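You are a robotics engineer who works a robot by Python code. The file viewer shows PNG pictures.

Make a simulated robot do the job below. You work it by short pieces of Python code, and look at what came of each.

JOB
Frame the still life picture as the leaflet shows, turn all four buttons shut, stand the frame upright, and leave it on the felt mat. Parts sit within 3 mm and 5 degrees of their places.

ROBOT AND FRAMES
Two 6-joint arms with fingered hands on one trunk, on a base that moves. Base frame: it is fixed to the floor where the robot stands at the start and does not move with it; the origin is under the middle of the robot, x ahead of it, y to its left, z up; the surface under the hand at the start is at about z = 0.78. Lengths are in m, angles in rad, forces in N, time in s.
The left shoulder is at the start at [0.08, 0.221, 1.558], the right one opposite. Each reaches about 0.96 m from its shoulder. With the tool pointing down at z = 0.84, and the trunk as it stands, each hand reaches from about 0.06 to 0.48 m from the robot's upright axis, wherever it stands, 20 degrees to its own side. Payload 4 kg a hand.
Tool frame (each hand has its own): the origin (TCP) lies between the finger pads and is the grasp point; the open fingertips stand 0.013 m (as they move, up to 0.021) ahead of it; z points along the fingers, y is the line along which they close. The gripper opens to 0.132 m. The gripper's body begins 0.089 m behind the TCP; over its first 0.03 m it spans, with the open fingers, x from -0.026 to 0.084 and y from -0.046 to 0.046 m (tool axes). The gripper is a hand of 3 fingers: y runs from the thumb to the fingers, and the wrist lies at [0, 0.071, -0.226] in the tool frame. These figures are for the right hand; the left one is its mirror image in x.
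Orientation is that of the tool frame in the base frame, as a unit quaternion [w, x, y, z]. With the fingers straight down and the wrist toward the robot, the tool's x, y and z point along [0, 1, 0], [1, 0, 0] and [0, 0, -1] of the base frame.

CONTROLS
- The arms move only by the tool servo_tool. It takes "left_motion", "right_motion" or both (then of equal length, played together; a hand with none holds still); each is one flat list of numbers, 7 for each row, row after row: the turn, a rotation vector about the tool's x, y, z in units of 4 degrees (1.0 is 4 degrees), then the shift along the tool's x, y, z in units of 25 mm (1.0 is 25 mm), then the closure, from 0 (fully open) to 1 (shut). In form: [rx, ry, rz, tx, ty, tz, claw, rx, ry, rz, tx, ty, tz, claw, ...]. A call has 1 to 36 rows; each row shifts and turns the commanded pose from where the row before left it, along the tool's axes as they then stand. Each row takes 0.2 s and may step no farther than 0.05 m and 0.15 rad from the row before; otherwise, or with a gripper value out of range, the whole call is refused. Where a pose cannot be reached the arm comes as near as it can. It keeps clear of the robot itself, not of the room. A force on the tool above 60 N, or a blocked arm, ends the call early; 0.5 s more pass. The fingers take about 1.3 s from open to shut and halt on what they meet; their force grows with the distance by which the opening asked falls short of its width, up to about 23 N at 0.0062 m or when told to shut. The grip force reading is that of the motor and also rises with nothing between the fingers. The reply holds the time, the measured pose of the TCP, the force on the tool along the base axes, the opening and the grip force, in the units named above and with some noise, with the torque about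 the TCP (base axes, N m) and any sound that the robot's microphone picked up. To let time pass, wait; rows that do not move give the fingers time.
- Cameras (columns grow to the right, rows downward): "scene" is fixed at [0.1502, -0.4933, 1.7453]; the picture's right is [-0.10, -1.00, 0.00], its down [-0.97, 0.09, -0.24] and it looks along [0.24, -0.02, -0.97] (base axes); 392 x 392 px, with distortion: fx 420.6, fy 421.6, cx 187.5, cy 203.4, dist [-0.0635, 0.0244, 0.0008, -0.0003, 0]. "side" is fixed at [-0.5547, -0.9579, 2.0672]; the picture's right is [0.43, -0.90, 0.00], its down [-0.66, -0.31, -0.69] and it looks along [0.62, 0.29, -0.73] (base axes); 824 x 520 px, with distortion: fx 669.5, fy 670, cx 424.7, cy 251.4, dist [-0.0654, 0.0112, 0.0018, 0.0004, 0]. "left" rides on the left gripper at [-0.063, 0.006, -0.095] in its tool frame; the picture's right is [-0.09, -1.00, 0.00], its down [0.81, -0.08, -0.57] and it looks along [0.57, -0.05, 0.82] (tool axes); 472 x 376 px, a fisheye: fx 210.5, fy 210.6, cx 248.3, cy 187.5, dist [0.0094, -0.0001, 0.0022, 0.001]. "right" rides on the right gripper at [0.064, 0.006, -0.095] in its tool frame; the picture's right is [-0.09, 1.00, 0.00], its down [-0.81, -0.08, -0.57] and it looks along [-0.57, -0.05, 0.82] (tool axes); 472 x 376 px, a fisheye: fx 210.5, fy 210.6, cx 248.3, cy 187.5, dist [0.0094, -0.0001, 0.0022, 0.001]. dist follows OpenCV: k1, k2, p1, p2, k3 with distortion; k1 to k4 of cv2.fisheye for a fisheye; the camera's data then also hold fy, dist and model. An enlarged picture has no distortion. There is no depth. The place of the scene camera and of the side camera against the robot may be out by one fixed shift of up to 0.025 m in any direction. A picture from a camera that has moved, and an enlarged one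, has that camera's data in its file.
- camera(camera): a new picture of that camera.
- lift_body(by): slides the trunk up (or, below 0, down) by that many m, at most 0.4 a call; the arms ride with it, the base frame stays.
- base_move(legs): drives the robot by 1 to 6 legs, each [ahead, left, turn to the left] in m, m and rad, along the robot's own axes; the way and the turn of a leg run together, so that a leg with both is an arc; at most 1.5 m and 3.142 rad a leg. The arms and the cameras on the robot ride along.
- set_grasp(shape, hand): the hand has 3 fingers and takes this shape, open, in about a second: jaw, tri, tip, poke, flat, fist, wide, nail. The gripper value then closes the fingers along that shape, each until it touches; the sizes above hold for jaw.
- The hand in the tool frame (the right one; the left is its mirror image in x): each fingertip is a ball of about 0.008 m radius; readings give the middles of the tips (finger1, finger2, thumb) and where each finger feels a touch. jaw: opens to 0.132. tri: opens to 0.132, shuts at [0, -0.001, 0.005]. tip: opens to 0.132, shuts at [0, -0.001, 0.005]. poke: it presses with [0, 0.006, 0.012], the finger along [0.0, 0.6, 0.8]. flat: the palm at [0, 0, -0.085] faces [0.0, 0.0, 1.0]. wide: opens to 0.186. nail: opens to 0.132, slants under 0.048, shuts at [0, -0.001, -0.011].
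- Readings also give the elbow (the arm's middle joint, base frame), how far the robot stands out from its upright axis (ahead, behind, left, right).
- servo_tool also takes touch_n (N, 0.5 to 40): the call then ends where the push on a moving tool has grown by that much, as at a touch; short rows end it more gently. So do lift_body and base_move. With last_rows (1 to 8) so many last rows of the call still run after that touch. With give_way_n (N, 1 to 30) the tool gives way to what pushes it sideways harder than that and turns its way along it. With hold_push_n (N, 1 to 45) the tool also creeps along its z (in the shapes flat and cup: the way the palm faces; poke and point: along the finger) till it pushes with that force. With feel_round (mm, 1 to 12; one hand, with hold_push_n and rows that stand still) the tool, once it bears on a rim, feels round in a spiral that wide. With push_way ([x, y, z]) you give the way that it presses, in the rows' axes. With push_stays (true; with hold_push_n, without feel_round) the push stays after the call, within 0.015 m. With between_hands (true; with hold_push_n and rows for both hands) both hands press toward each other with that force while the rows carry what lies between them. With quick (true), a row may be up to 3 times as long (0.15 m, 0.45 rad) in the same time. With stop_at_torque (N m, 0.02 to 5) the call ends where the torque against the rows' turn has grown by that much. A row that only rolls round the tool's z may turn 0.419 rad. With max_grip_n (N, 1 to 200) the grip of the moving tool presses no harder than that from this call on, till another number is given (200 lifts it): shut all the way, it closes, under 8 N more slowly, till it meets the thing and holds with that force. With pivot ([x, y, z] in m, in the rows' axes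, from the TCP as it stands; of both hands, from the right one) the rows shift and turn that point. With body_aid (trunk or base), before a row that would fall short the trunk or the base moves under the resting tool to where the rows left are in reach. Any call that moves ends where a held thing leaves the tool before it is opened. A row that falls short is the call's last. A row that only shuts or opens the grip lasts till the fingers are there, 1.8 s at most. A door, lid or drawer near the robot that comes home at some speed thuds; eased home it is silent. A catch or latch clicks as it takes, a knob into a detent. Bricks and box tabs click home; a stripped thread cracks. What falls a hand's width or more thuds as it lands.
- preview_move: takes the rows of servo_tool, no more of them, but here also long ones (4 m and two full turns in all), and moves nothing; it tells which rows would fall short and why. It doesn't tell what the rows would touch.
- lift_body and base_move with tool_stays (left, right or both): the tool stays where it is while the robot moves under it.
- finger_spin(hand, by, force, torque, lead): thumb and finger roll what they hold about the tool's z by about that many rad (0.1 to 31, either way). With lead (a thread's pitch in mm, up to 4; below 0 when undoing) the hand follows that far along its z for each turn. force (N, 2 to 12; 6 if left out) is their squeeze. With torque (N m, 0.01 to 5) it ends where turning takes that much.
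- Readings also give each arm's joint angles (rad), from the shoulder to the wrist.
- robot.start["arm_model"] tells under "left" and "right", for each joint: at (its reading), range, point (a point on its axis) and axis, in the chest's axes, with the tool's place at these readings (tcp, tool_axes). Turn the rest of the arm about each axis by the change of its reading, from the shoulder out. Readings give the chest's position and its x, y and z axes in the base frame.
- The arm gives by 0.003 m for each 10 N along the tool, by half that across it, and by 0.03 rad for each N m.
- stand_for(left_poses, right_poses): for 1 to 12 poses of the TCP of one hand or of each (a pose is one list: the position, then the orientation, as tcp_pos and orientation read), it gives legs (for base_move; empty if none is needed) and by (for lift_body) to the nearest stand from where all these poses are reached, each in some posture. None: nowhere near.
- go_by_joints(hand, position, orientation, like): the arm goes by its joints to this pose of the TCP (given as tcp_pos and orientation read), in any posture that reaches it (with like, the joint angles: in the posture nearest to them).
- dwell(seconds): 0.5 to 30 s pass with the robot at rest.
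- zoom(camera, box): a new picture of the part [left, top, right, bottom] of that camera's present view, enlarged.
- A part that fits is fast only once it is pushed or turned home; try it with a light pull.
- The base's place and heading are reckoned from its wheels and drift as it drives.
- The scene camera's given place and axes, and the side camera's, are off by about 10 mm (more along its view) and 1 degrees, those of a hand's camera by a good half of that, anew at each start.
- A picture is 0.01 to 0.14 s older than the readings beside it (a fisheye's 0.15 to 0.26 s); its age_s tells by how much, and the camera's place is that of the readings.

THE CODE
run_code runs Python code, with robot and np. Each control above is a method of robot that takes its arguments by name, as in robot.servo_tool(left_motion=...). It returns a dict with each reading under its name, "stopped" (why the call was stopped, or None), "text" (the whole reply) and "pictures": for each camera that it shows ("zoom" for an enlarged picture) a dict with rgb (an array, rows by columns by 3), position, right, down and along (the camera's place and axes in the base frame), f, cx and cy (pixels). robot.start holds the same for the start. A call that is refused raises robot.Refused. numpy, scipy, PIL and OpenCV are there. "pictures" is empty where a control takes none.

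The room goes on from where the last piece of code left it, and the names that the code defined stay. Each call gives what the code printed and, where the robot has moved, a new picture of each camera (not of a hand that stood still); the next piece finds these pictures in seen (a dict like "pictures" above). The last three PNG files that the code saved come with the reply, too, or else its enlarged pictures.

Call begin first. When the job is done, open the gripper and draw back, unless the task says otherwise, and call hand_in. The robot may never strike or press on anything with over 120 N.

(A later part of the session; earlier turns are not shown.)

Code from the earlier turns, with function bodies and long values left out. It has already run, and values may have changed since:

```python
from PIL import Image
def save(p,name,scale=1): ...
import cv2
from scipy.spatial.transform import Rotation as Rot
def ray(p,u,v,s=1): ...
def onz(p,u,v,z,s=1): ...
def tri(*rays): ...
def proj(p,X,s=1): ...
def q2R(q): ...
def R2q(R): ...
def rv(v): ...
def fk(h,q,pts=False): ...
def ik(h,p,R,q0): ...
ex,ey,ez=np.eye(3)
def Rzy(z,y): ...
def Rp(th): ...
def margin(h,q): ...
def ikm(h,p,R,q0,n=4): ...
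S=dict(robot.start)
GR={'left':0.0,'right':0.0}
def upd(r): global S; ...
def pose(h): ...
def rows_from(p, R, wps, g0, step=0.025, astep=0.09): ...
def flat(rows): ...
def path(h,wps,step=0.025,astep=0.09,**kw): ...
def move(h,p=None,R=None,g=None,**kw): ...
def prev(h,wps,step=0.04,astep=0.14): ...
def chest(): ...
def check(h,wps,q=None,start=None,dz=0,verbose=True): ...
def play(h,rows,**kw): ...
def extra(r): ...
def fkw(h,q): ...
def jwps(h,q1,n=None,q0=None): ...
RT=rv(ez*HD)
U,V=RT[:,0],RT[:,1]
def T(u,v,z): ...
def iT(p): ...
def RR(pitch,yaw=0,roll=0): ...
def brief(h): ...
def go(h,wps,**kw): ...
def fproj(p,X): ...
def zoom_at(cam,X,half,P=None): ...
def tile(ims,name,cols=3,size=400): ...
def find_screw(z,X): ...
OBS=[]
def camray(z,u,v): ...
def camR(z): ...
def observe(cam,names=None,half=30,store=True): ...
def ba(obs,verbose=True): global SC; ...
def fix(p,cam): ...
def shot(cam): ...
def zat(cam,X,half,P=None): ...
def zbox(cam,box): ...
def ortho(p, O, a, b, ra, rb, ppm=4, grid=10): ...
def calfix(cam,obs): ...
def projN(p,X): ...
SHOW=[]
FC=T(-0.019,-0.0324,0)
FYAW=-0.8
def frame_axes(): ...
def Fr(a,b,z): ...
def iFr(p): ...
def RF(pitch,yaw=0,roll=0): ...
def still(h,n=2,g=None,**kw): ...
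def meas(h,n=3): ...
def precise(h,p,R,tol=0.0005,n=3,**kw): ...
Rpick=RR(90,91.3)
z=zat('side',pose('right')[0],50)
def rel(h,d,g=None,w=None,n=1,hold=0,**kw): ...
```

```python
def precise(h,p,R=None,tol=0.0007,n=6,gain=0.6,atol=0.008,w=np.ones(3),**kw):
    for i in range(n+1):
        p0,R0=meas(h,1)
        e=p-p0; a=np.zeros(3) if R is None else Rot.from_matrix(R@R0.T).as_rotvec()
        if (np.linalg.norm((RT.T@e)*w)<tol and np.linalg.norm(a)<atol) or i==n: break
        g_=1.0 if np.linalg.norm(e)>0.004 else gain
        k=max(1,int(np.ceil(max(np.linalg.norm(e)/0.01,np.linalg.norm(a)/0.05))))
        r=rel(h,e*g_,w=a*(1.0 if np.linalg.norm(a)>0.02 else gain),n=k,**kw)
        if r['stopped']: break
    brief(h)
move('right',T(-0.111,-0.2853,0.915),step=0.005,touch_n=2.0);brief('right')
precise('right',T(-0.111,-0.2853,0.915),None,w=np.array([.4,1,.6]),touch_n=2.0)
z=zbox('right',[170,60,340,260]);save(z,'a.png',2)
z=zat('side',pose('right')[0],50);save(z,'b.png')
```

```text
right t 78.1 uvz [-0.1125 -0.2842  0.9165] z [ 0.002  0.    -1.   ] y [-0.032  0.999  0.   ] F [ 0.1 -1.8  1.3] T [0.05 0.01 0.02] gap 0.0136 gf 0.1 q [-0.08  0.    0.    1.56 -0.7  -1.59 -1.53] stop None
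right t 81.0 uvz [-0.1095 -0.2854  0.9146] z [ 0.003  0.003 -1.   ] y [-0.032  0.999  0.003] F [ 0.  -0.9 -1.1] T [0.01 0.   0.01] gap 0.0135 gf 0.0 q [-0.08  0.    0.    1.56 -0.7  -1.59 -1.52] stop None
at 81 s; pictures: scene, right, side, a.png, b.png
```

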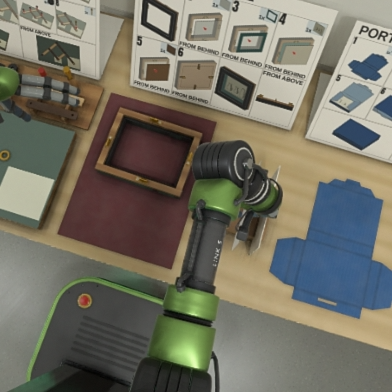

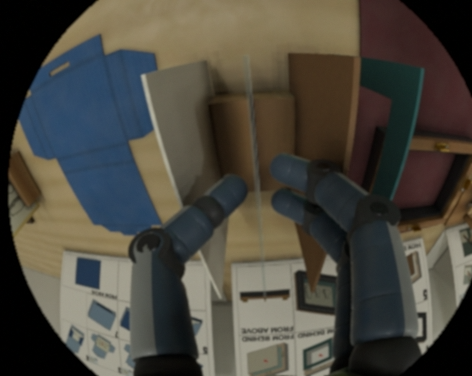

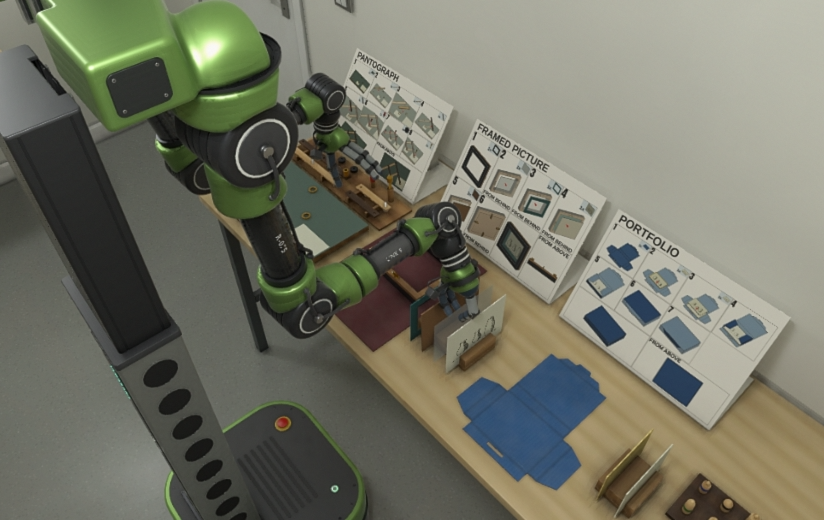

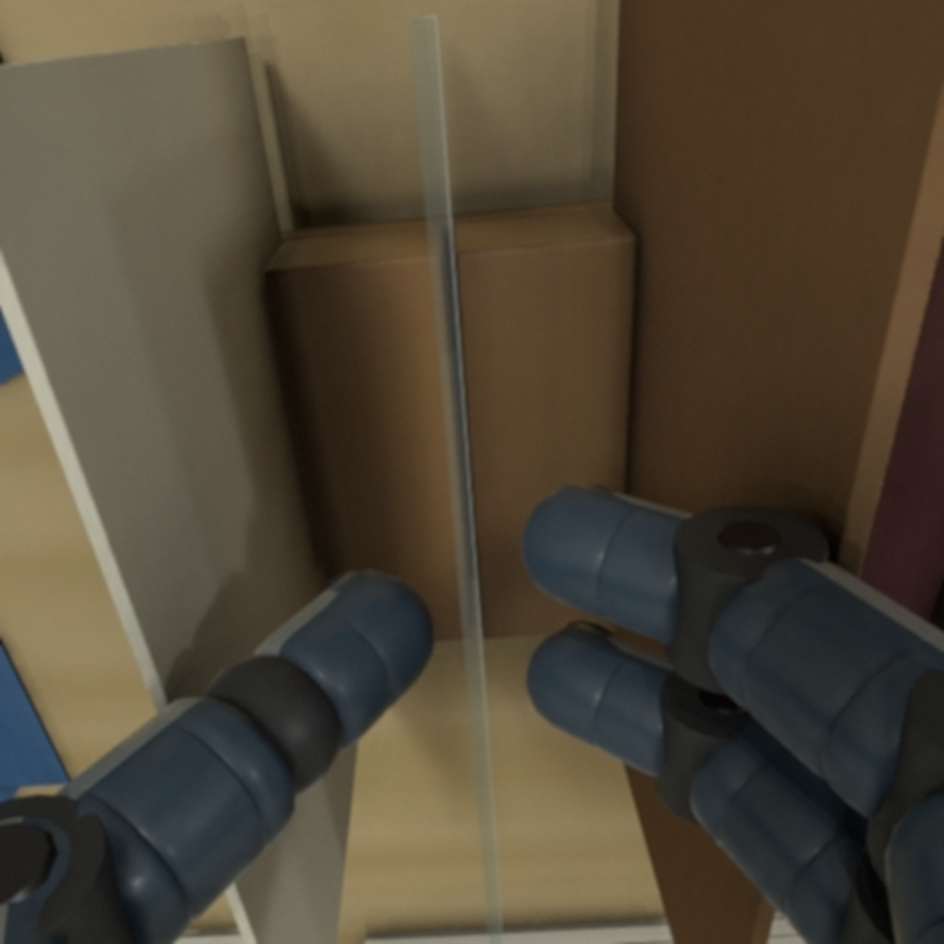

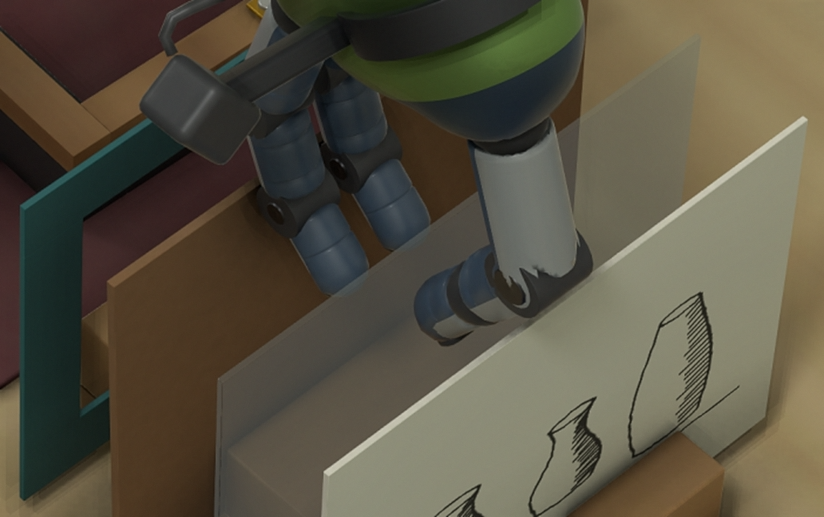

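```python
r=still('right',1,g=1.0);r=still('right',4);brief('right');print(r['text'])
GRASP=meas('right',2)
rel('right',ez*0.012,n=4,hold=3);brief('right')
z=zbox('right',[170,40,340,300]);save(z,'a.png',2)
```

```text
right t 83.2 uvz [-0.1101 -0.2856  0.914 ] z [ 0.003  0.003 -1.   ] y [-0.032  0.999  0.003] F [0.9 0.2 0. ] T [ 0.05  0.   -0.04] gap 0.0 gf 22.4 q [-0.08  0.    0.    1.55 -0.7  -1.59 -1.52] stop None
clock: 83.2
left_tcp_pos: [0.5461, -0.264, 0.9802]
left_orientation: [0.298, 0.954, -0.03, -0.009]
left_contact_force: [-0.6, 0.5, 0.0]
left_mean force: [0.0, 0.0, 0.05]
left_ft_torque: [0.04, -0.03, 0.03]
left_finger_gap: 0.1318
left_grasp_force: 0.0
left_shape: jaw
left_fingertips: [[-0.0119, 0.074, 0.005], [0.012, 0.0737, 0.005], [-0.0004, -0.0756, 0.0049]]
left_joint angles: [0.063, 0.106, 0.0, 1.628, -0.091, -1.758, -1.304]
left_elbow: [0.2246, -0.0764, 1.1902]
right_tcp_pos: [0.3122, -0.6461, 0.914]
right_orientation: [0.002, 0.188, 0.982, 0.001]
right_contact_force: [0.9, -0.2, 0.0]
right_mean force: [0.06, 0.01, -0.31]
right_ft_torque: [0.05, -0.02, -0.04]
right_finger_gap: 0.0
right_grasp_force: 22.4
right_shape: jaw
right_fingertips: [[0.0114, 0.0066, 0.004], [-0.0116, 0.0071, 0.0041], [-0.0007, -0.0057, 0.0032]]
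right_touch: [[0.0118, 0.0014, 0.0043], [-0.0114, 0.0012, 0.0048], [-0.0001, 0.0003, 0.0032]]
right_joint angles: [-0.077, 0.005, 0.0, 1.553, -0.696, -1.59, -1.524]
right_elbow: [0.0123, -0.4678, 1.1827]
right joints allow a turn about the tool's z of: [0.698, -1.222]
trunk travel left (down, up): [-0.811, 0.029]
robot x, y, heading: [-0.0076, -0.222, -0.407]
stands out: [0.57, 0.29, 0.297, 0.316]
chest position: [-0.007, -0.2213, 1.5581]
chest axes: [[0.9179, -0.3969, -0.002], [0.3969, 0.9179, 0.0], [0.0019, -0.0008, 1.0]]
right t 85.7 uvz [-0.1103 -0.2861  0.9276] z [ 0.003  0.003 -1.   ] y [-0.032  0.999  0.003] F [-0.3  0.3 -1.1] T [0.04 0.01 0.02] gap 0.0 gf 23.1 q [-0.08  0.    0.    1.59 -0.7  -1.62 -1.55] stop None
at 86 s; pictures: scene, right, side, a.png
```

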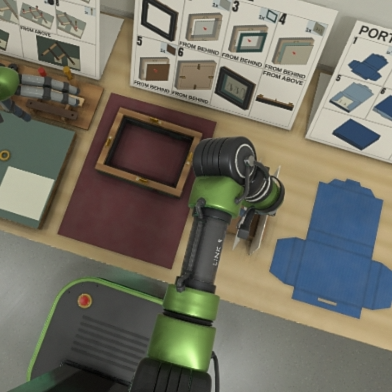

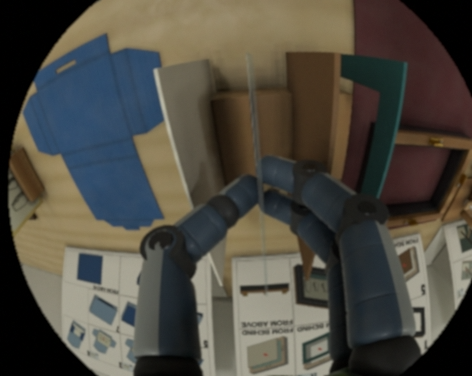

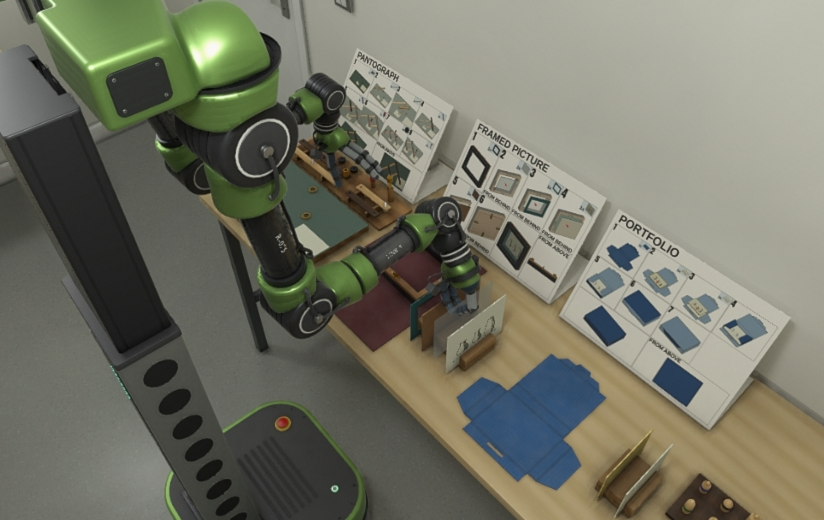

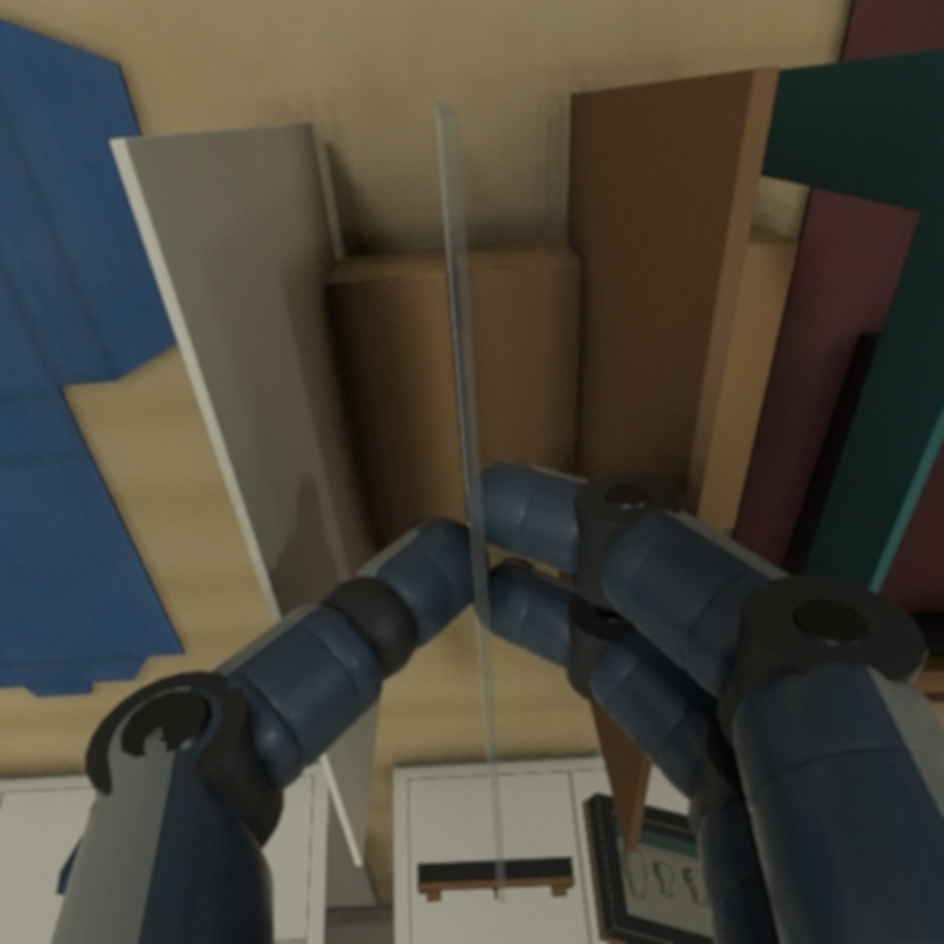

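```python
def carry_wps(u0,v0):
    return [(T(u0,v0,1.0),Rpick,None),(T(u0,v0,1.068),Rpick,None),(T(-0.13,-0.14,1.068),RR(88,100),None),(T(-0.14,-0.07,1.0),RR(80,95),None),(T(-0.14,-0.03,0.98),RR(68,55),None),(Fr(-0.08,0.02,0.98),RF(55,0),None)]
w=carry_wps(-0.1103,-0.2858)
check('right',w)
```

```text
chk right [ 0.312 -0.646  1.   ] [-0.07  0.02  0.    1.78 -0.71 -1.78 -1.68] err 0.0 margin 0.23 jump 0.1
  chk right [ 0.312 -0.646  1.068] [-0.07  0.06  0.    1.94 -0.75 -1.92 -1.82] err 0.0 margin 0.08 jump 0.08
  chk right [ 0.352 -0.505  1.068] [-0.42  0.05  0.    1.93 -0.72 -2.01 -1.65] err 0.0143 margin 0.0 jump 0.09
  chk right [ 0.371 -0.436  1.   ] [-0.52  0.08  0.    1.74 -0.52 -2.   -1.31] err 0.0115 margin 0.0 jump 0.11
  chk right [ 0.387 -0.4    0.98 ] [-0.51  0.03  0.    1.72 -0.14 -2.01 -0.49] err 0.0133 margin 0.0 jump 0.17
  chk right [ 0.432 -0.399  0.98 ] [-0.62  0.05  0.    1.68  0.05 -1.81  0.64] err 0.0059 margin 0.0 jump 0.16
at 86 s; pictures: none, as the robot has not moved
```

```python
# sheet corners in tool frame (nominal)
SH=np.array([[0.069,0.0007,0.124],[-0.109,0.0007,0.124],[0.069,0.0007,-0.009],[-0.109,0.0007,-0.009]])
def carry_wps(u0,v0):
    tl=lambda a: rv(V*-np.radians(a))
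    return [(T(u0,v0,0.97),Rpick,None),(T(u0,v0,1.066),Rpick,None),(T(-0.125,min(-0.2,v0+0.03),1.08),tl(10)@RR(88,93),None),(T(-0.15,-0.15,1.075),tl(16)@RR(80,93),None),(T(-0.15,-0.09,1.02),tl(16)@RR(76,80),None),(T(-0.14,-0.04,0.98),tl(12)@RR(68,40),None),(Fr(-0.09,0.02,0.96),RF(55,0),None)]
w=carry_wps(-0.1103,-0.2858)
check('right',w)
for p,R,g in w: print([iT(p+R@c).round(3).tolist() for c in SH[:2]])
```

```text
chk right [ 0.312 -0.646  0.97 ] [-0.07  0.01  0.    1.7  -0.7  -1.71 -1.63] err 0.0 margin 0.29 jump 0.06
  chk right [ 0.312 -0.646  1.066] [-0.07  0.05  0.    1.94 -0.75 -1.92 -1.82] err 0.0 margin 0.09 jump 0.09
  chk right [ 0.31  -0.613  1.08 ] [-0.15 -0.07  0.    2.11 -0.72 -1.86 -1.69] err 0.0 margin 0.11 jump 0.09
  chk right [ 0.33  -0.506  1.075] [-0.41 -0.15  0.    2.18 -0.64 -1.91 -1.39] err 0.0 margin 0.1 jump 0.11
  chk right [ 0.354 -0.451  1.02 ] [-0.53 -0.12  0.    2.   -0.51 -1.91 -0.96] err 0.0 margin 0.09 jump 0.14
  chk right [ 0.383 -0.409  0.98 ] [-0.57 -0.08  0.    1.84 -0.16 -1.89 -0.14] err 0.0 margin 0.07 jump 0.17
  chk right [ 0.423 -0.395  0.96 ] [-0.63  0.03  0.    1.65  0.06 -1.75  0.66] err 0.0 margin 0.13 jump 0.16
[[-0.179, -0.287, 0.846], [-0.001, -0.283, 0.846]]
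[[-0.179, -0.287, 0.942], [-0.001, -0.283, 0.942]]
[[-0.172, -0.254, 0.946], [0.003, -0.245, 0.977]]
[[-0.184, -0.131, 0.938], [-0.013, -0.122, 0.987]]
[[-0.177, -0.048, 0.887], [-0.009, -0.079, 0.936]]
[[-0.124, 0.043, 0.866], [-0.012, -0.093, 0.89]]
[[-0.036, 0.057, 0.859], [-0.039, -0.121, 0.859]]
at 86 s; pictures: none, as the robot has not moved
```

```python
path('right',w[:2],step=0.012);still('right',4);brief('right');print(S['right_mean force'])
z=zat('side',pose('right')[0]-ez*0.07,90);save(z,'a.png')
```

```text
right t 89.5 uvz [-0.1119 -0.2845  1.0643] z [-0.002  0.002 -1.   ] y [-0.021  1.     0.002] F [ 0.1 -0.4 -0.8] T [ 0.04 -0.01  0.  ] gap 0.0 gf 23.4 q [-0.08  0.04  0.    1.96 -0.75 -1.93 -1.81] stop None
[-0.13, -0.22, -0.9]
at 90 s; pictures: scene, right, side, a.png
```

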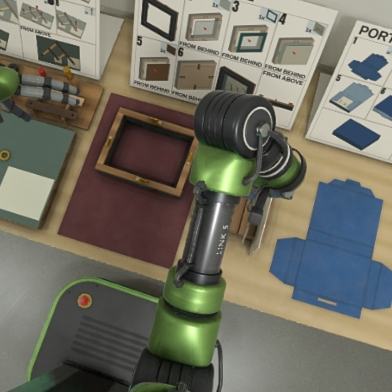

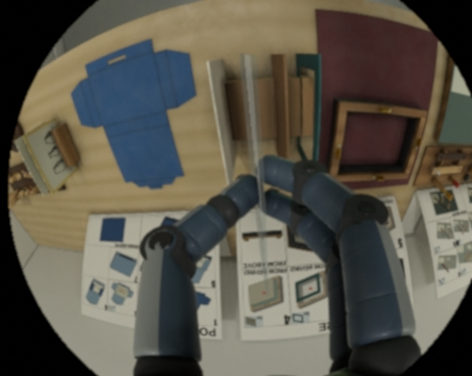

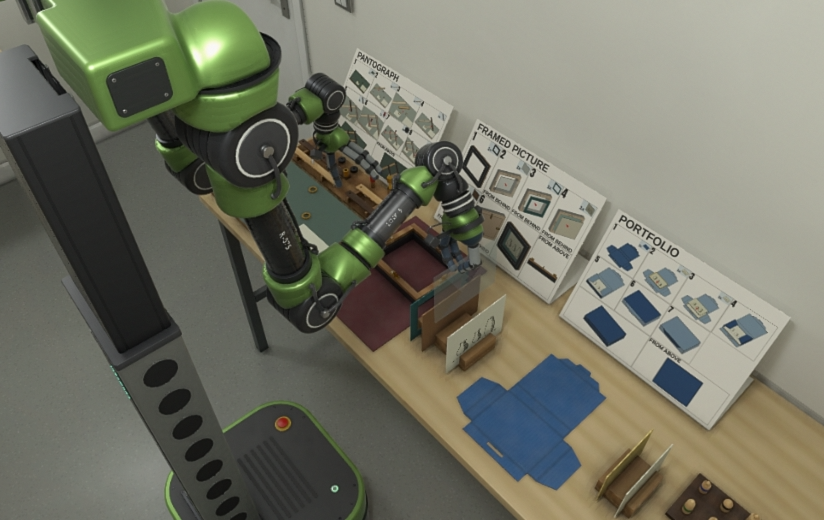

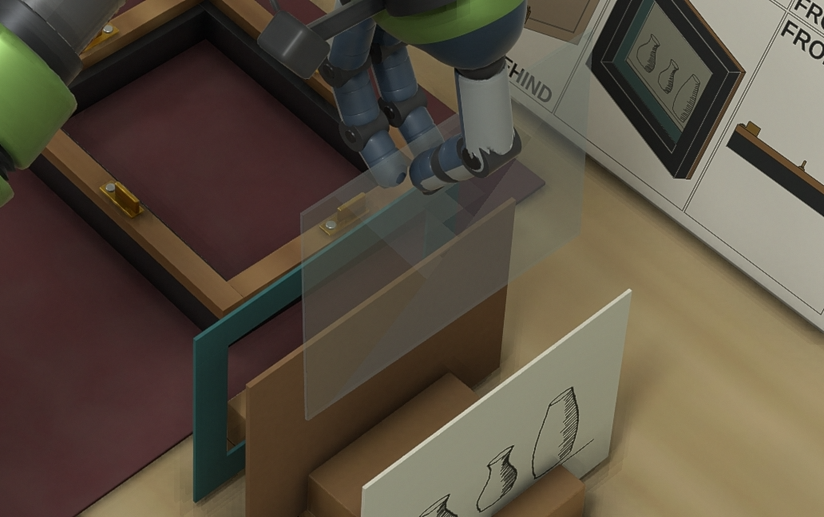

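```python
path('right',w[2:],step=0.015,astep=0.06);still('right',4);brief('right');print(S['right_mean force'],S['right_fingertips'],S.get('right_touch'))
z=zbox('right',[170,40,340,300]);save(z,'a.png',2)
z=zat('side',pose('right')[0]-ez*0.07,90);save(z,'b.png')
```

```text
NOTE ['heard: thud']
right t 99.6 uvz [-0.1065 -0.0109  0.9599] z [ 0.572 -0.013 -0.82 ] y [ 0.82  -0.004  0.573] F [ 0.9 -0.  -0.4] T [-0.03 -0.    0.  ] gap 0.0 gf 22.8 q [-0.64  0.03  0.    1.66  0.05 -1.76  0.66] stop None
[0.06, -0.08, -0.25] [[0.0122, 0.0028, 0.0017], [-0.0122, 0.0024, 0.003], [-0.0003, -0.0015, 0.0004]] [[0.0113, 0.0023, 0.0044], [-0.0112, 0.001, 0.0039], [-0.0003, 0.0005, 0.0032]]
at 100 s; pictures: scene, right, side, a.png, b.png
```

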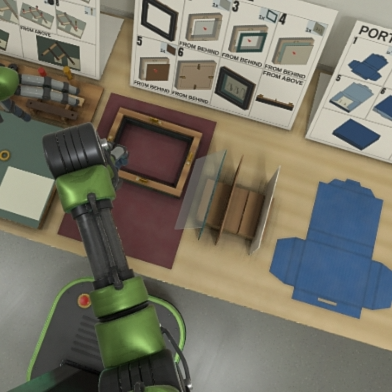

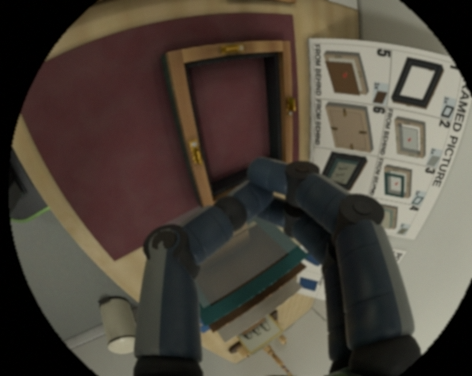

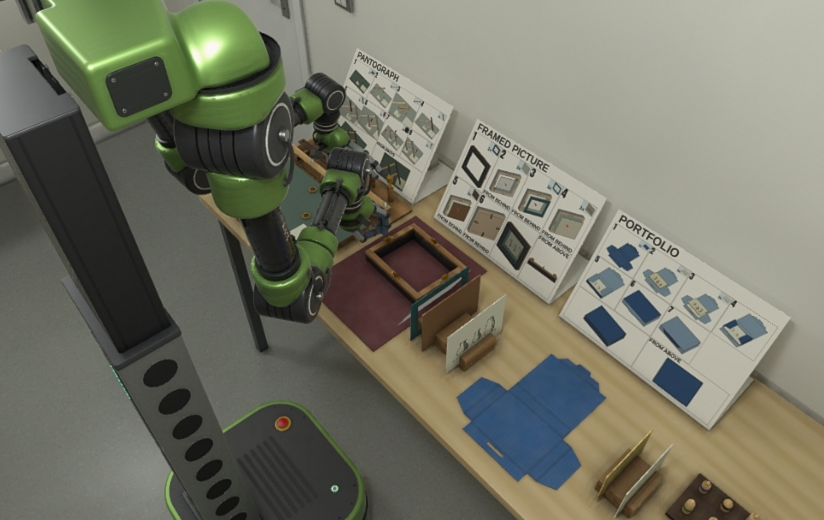

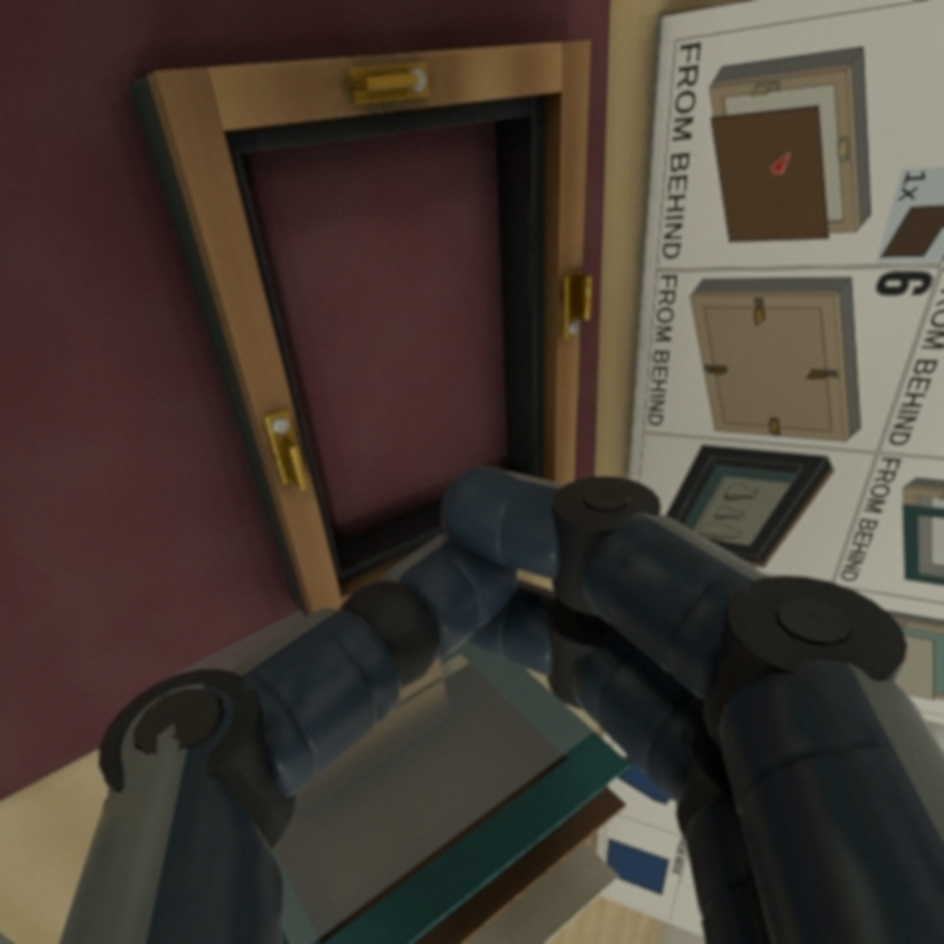

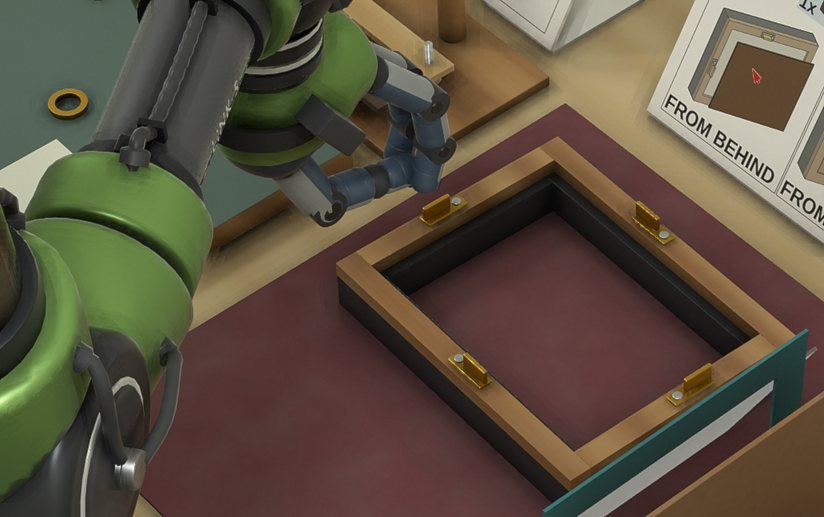

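```python
Za=zbox('scene',[150,130,270,250]);save(Za,'a.png',2.5)
Zb=zbox('side',[375,255,495,355]);save(Zb,'b.png',1.5)
Zc=zbox('right',[130,180,350,376]);save(Zc,'c.png',2)
```

```text
at 100 s; pictures: a.png, b.png, c.png
```

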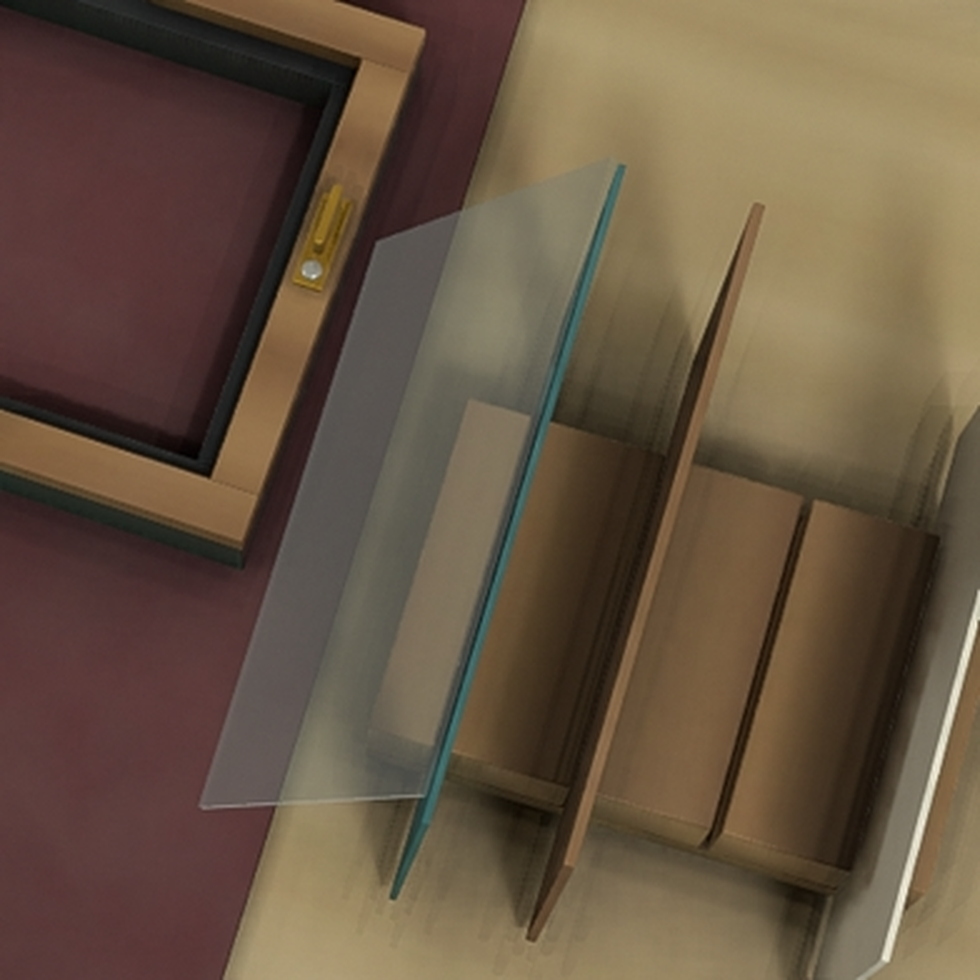

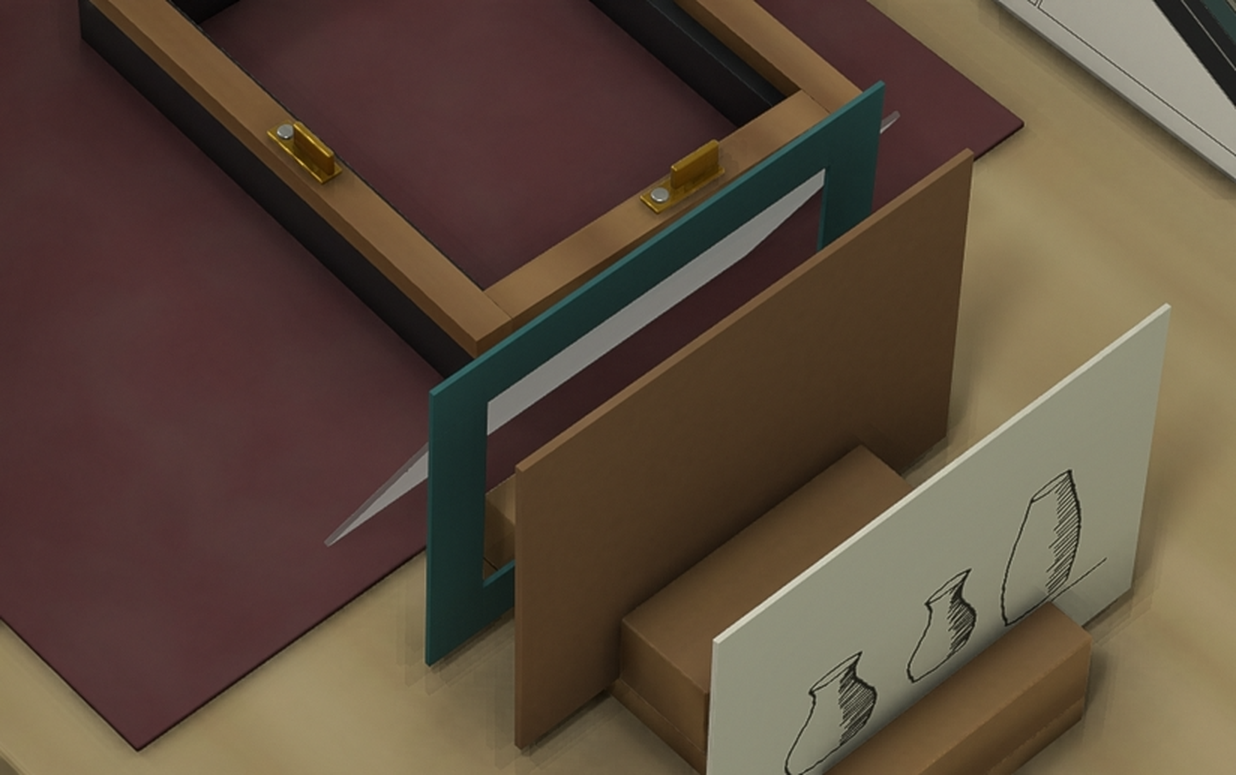

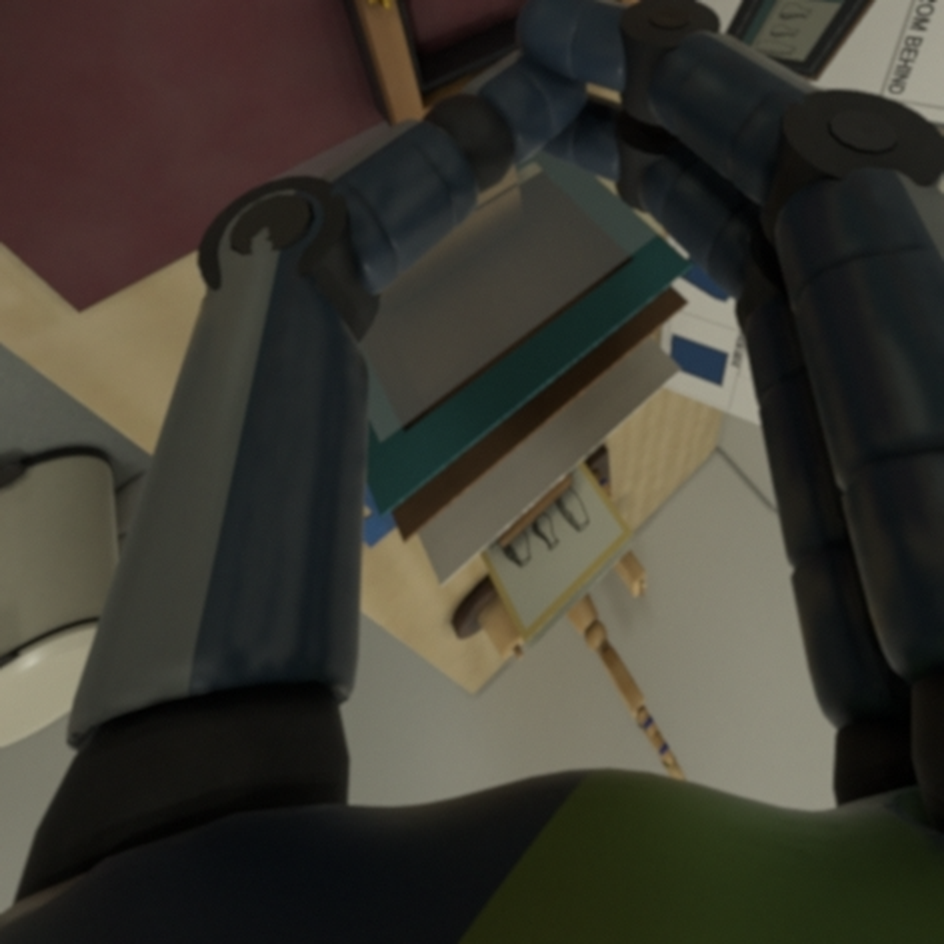

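```python
nb,e=tri(ray(Za,202,806,2.5),ray(Zb,328,543,1.5));print('near bottom',iT(nb),e)
ft,e=tri(ray(Za,610,159,2.5),ray(Zb,897,115,1.5));print('far top',iT(ft),e)
fb=onz(Za,377,241,nb[2],2.5);nt=onz(Za,423,798,ft[2],2.5);print(iT(fb),iT(nt),np.linalg.norm(fb-nb),np.linalg.norm(nt-nb),np.linalg.norm(ft-fb),np.linalg.norm(ft-nt))
print('frame corners',iFr(onz(Za,425,31,0.817,2.5)),iFr(onz(Za,245,544,0.817,2.5)))
print('teal',iT(onz(Za,622,166,0.9235,2.5)),iT(onz(Za,423,824,0.9235,2.5)))
def onplane(p,u,v,O,n,s=1):
    o,d=ray(p,u,v,s);return o+d*((O-o)@n)/(d@n)
zz=zat('side',T(-0.1119,-0.2845,1.0643)-ez*0.07,90)
for a in [(302,212),(306,419),(583,236)]: print(iT(onplane(zz,*a,T(0,-0.285,0),V)))
for a in [(489,403),(825,170),(484,587),(433,393),(883,83),(430,665)]: print('win',iT(onplane(Zb,*a,T(-0.09,-0.2085,0),rv(ez*0.02)@V,1.5)))
import os;print(sorted(os.listdir('.'))[-30:])
```

```text
near bottom [-0.1717 -0.1461  0.7811] [0.0002, 0.0002]
far top [ 0.0079 -0.2035  0.8991] [0.0004, 0.0004]
[ 0.0069 -0.142   0.7811] [-0.1711 -0.2077  0.8991] 0.17861775150917478 0.13315282279175436 0.13310922699726138 0.1790731138348969
frame corners [ 0.0811 -0.1052  0.817 ] [-0.0822 -0.1056  0.817 ]
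teal [-0.0028 -0.2074  0.9235] [-0.1816 -0.21    0.9235]
[-0.1842 -0.285   1.0814]
[-0.1778 -0.285   0.9313]
[ 0.0059 -0.285   0.9258]
win [-0.1604 -0.2099  0.9003]
win [-0.0252 -0.2072  0.9013]
win [-0.1621 -0.2099  0.8145]
win [-0.1817 -0.2103  0.9221]
win [-0.0025 -0.2067  0.9236]
win [-0.1838 -0.2104  0.7948]
['.link', '.mark', '.new', '.shown', 'a.png', 'b.png', 'c.png', 'now.json', 'pics', 'printed.txt']
at 100 s; pictures: 227_zoom.png
```

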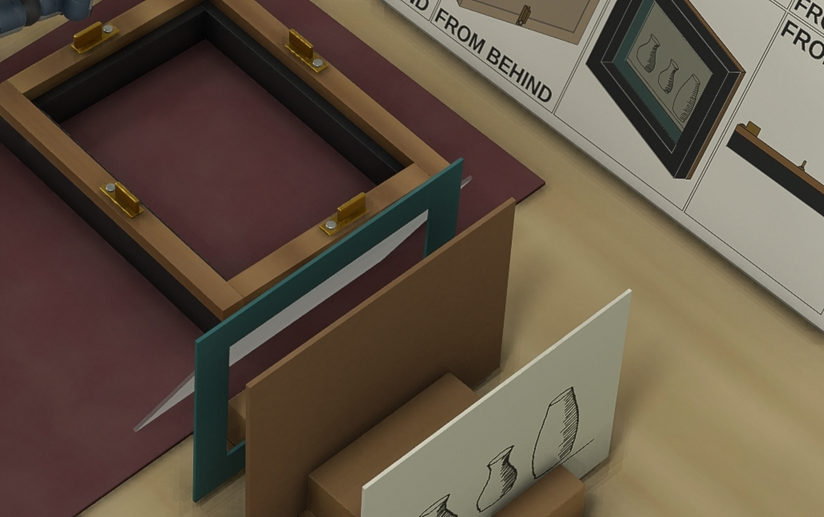

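```python
p90=T(-0.1119,-0.2845,1.0643)
for t in ([0,-0.006,0.003],[0.0114,0.0066,0.004],[-0.0116,0.007,0.004],[0.069,0,-0.009],[0.069,0,0.124],[-0.109,0,0.124],[-0.109,0,-0.009]): print(t,proj(zz,p90+Rpick@np.array(t)))
print(sorted(os.listdir('pics'))[-60:])
```

```text
[0, -0.006, 0.003] [430.9614 170.7499]
[0.0114, 0.0066, 0.004] [392.9202 169.1916]
[-0.0116, 0.007, 0.004] [429.123  143.7659]
[0.069, 0, -0.009] [308.9379 222.1547]
[0.069, 0, 0.124] [302.8667 411.8963]
[-0.109, 0, 0.124] [568.4954 221.8895]
[-0.109, 0, -0.009] [592.2132  30.5214]
['200_zoom.json', '200_zoom.png', '201_side.json', '201_side.png', '202_zoom.json', '202_zoom.png', '203_left.json', '203_left.png', '203_right.json', '203_right.png', '203_scene.json', '203_scene.png', '203_side.json', '203_side.png', '209_zoom.json', '209_zoom.png', '210_left.json', '210_left.png', '210_right.json', '210_right.png', '210_scene.json', '210_scene.png', '210_side.json', '210_side.png', '213_side.json', '213_side.png', '214_zoom.json', '214_zoom.png', '215_left.json', '215_left.png', '215_right.json', '215_right.png', '215_scene.json', '215_scene.png', '215_side.json', '215_side.png', '219_zoom.json', '219_zoom.png', '220_side.json', '220_side.png', '221_zoom.json', '221_zoom.png', '222_left.json', '222_left.png', '222_right.json', '222_right.png', '222_scene.json', '222_scene.png', '222_side.json', '222_side.png', '223_zoom.json', '223_zoom.png', '224_zoom.json', '224_zoom.png', '225_zoom.json', '225_zoom.png', '226_side.json', '226_side.png', '227_zoom.json', '227_zoom.png']
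at 100 s; pictures: none, as the robot has not moved
```

```python
def ld(n): return np.array(Image.open('pics/'+n).convert('RGB'))
a=ld('203_right.png');b=ld('210_right.png');c=ld('215_right.png')
crop=lambda x: cv2.resize(x[40:310,215:305],None,fx=3.6,fy=3.6,interpolation=cv2.INTER_CUBIC)
Image.fromarray(np.hstack([crop(a),crop(b),crop(c)])).save('a.png')
im=ld('214_zoom.png').copy()
cs=[proj(zz,p90+Rpick@np.array(t)) for t in ([0.069,0,-0.009],[0.069,0,0.124],[-0.109,0,0.124],[-0.109,0,-0.009])]
im=cv2.resize(im,None,fx=2,fy=2,interpolation=cv2.INTER_CUBIC)
for c_ in cs: cv2.circle(im,(int(c_[0]*2),int(c_[1]*2)),4,(255,0,0),-1)
Image.fromarray(im[0:900,500:1300]).save('b.png')
```

```text
at 100 s; pictures: a.png, b.png
```

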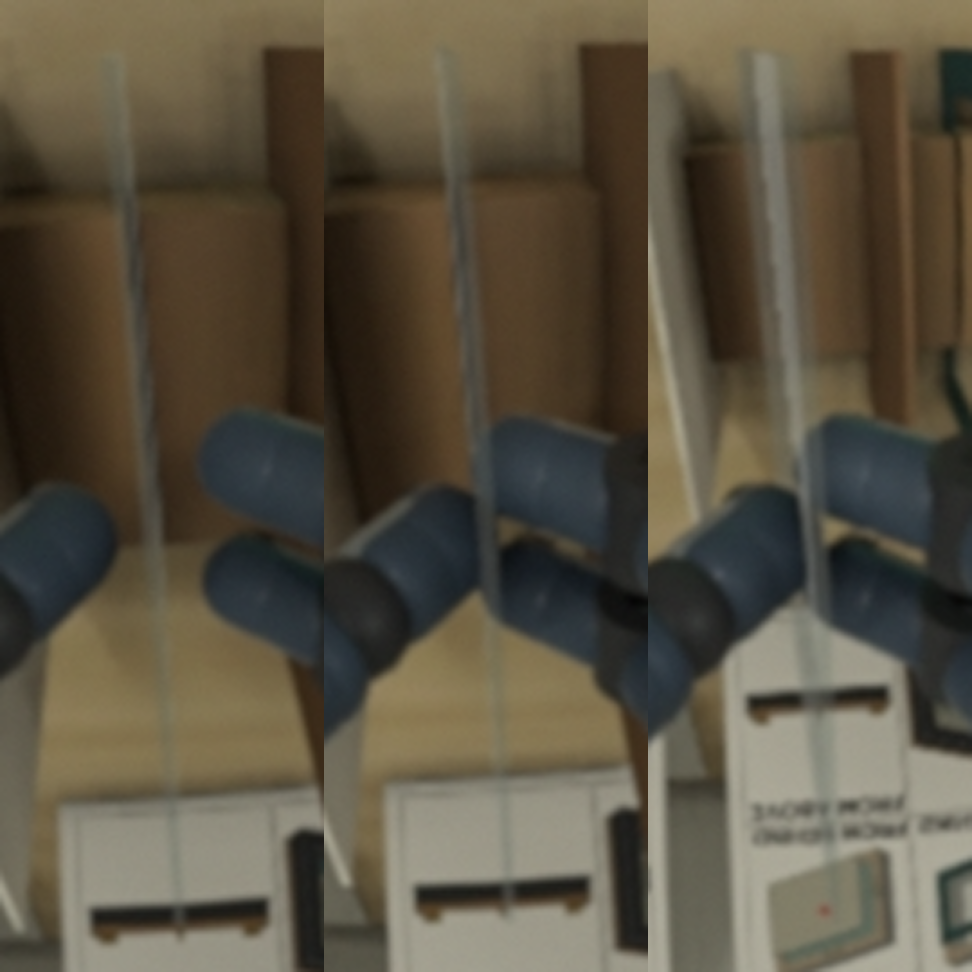

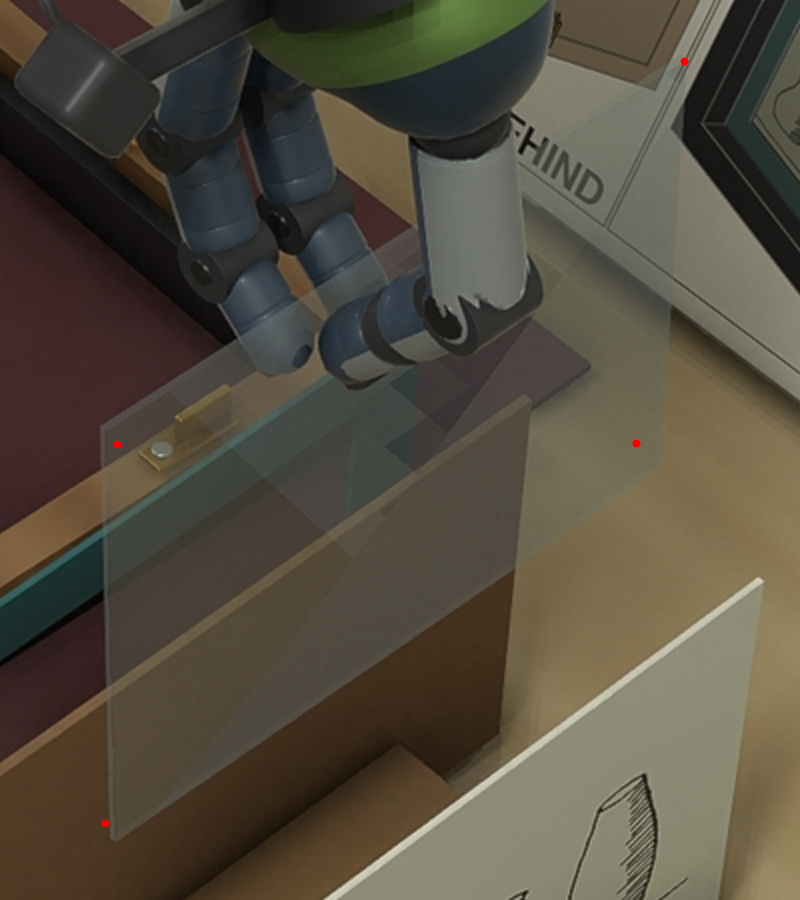

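```python
still('right',1,g=0.88)
go('right',[(T(-0.14,-0.04,0.99),rv(V*-0.2)@RR(68,40),None),(T(-0.13,-0.14,1.0),rv(V*-0.1)@RR(82,88),None),(T(-0.09,-0.3253,0.985),RR(90,91.1),None),(T(-0.0895,-0.3253,0.945),RR(90,91.1),None)])
precise('right',T(-0.0895,-0.3253,0.942),RR(90,91.1))
move('right',T(-0.0895,-0.3253,0.885),step=0.008,touch_n=3.0)
precise('right',T(-0.0895,-0.3253,0.885),None,w=np.array([.6,1,.4]),touch_n=3.0)
print(S['right_fingertips'])
z=zbox('right',[170,20,340,330]);save(z,'a.png',2)
z=zat('side',pose('right')[0],60);save(z,'b.png')
```

```text
right t 106.9 uvz [-0.0927 -0.3278  0.9437] z [-0.001  0.006 -1.   ] y [-0.009  1.     0.006] F [-0.6 -0.6 -0.8] T [-0.02 -0.01  0.  ] gap 0.0158 gf 0.0 q [ 0.04  0.05  0.    1.59 -0.69 -1.6  -1.65] stop None
right t 110.5 uvz [-0.0898 -0.3252  0.942 ] z [ 0.002 -0.002 -1.   ] y [-0.02   1.    -0.002] F [ 0.6 -0.3  0.1] T [-0.03 -0.01  0.05] gap 0.0158 gf 0.1 q [ 0.03  0.05  0.    1.58 -0.7  -1.58 -1.64] stop None
right t 115.9 uvz [-0.09   -0.3255  0.8844] z [ 0.002 -0.002 -1.   ] y [-0.02   1.    -0.002] F [-0.2  0.7  0.3] T [ 0.   -0.01  0.  ] gap 0.0158 gf 0.1 q [ 0.03  0.07  0.    1.39 -0.7  -1.45 -1.53] stop None
[[0.0125, 0.0155, 0.0048], [-0.0122, 0.016, 0.0043], [0.0008, -0.0172, 0.0041]]
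at 116 s; pictures: scene, right, side, a.png, b.png
```

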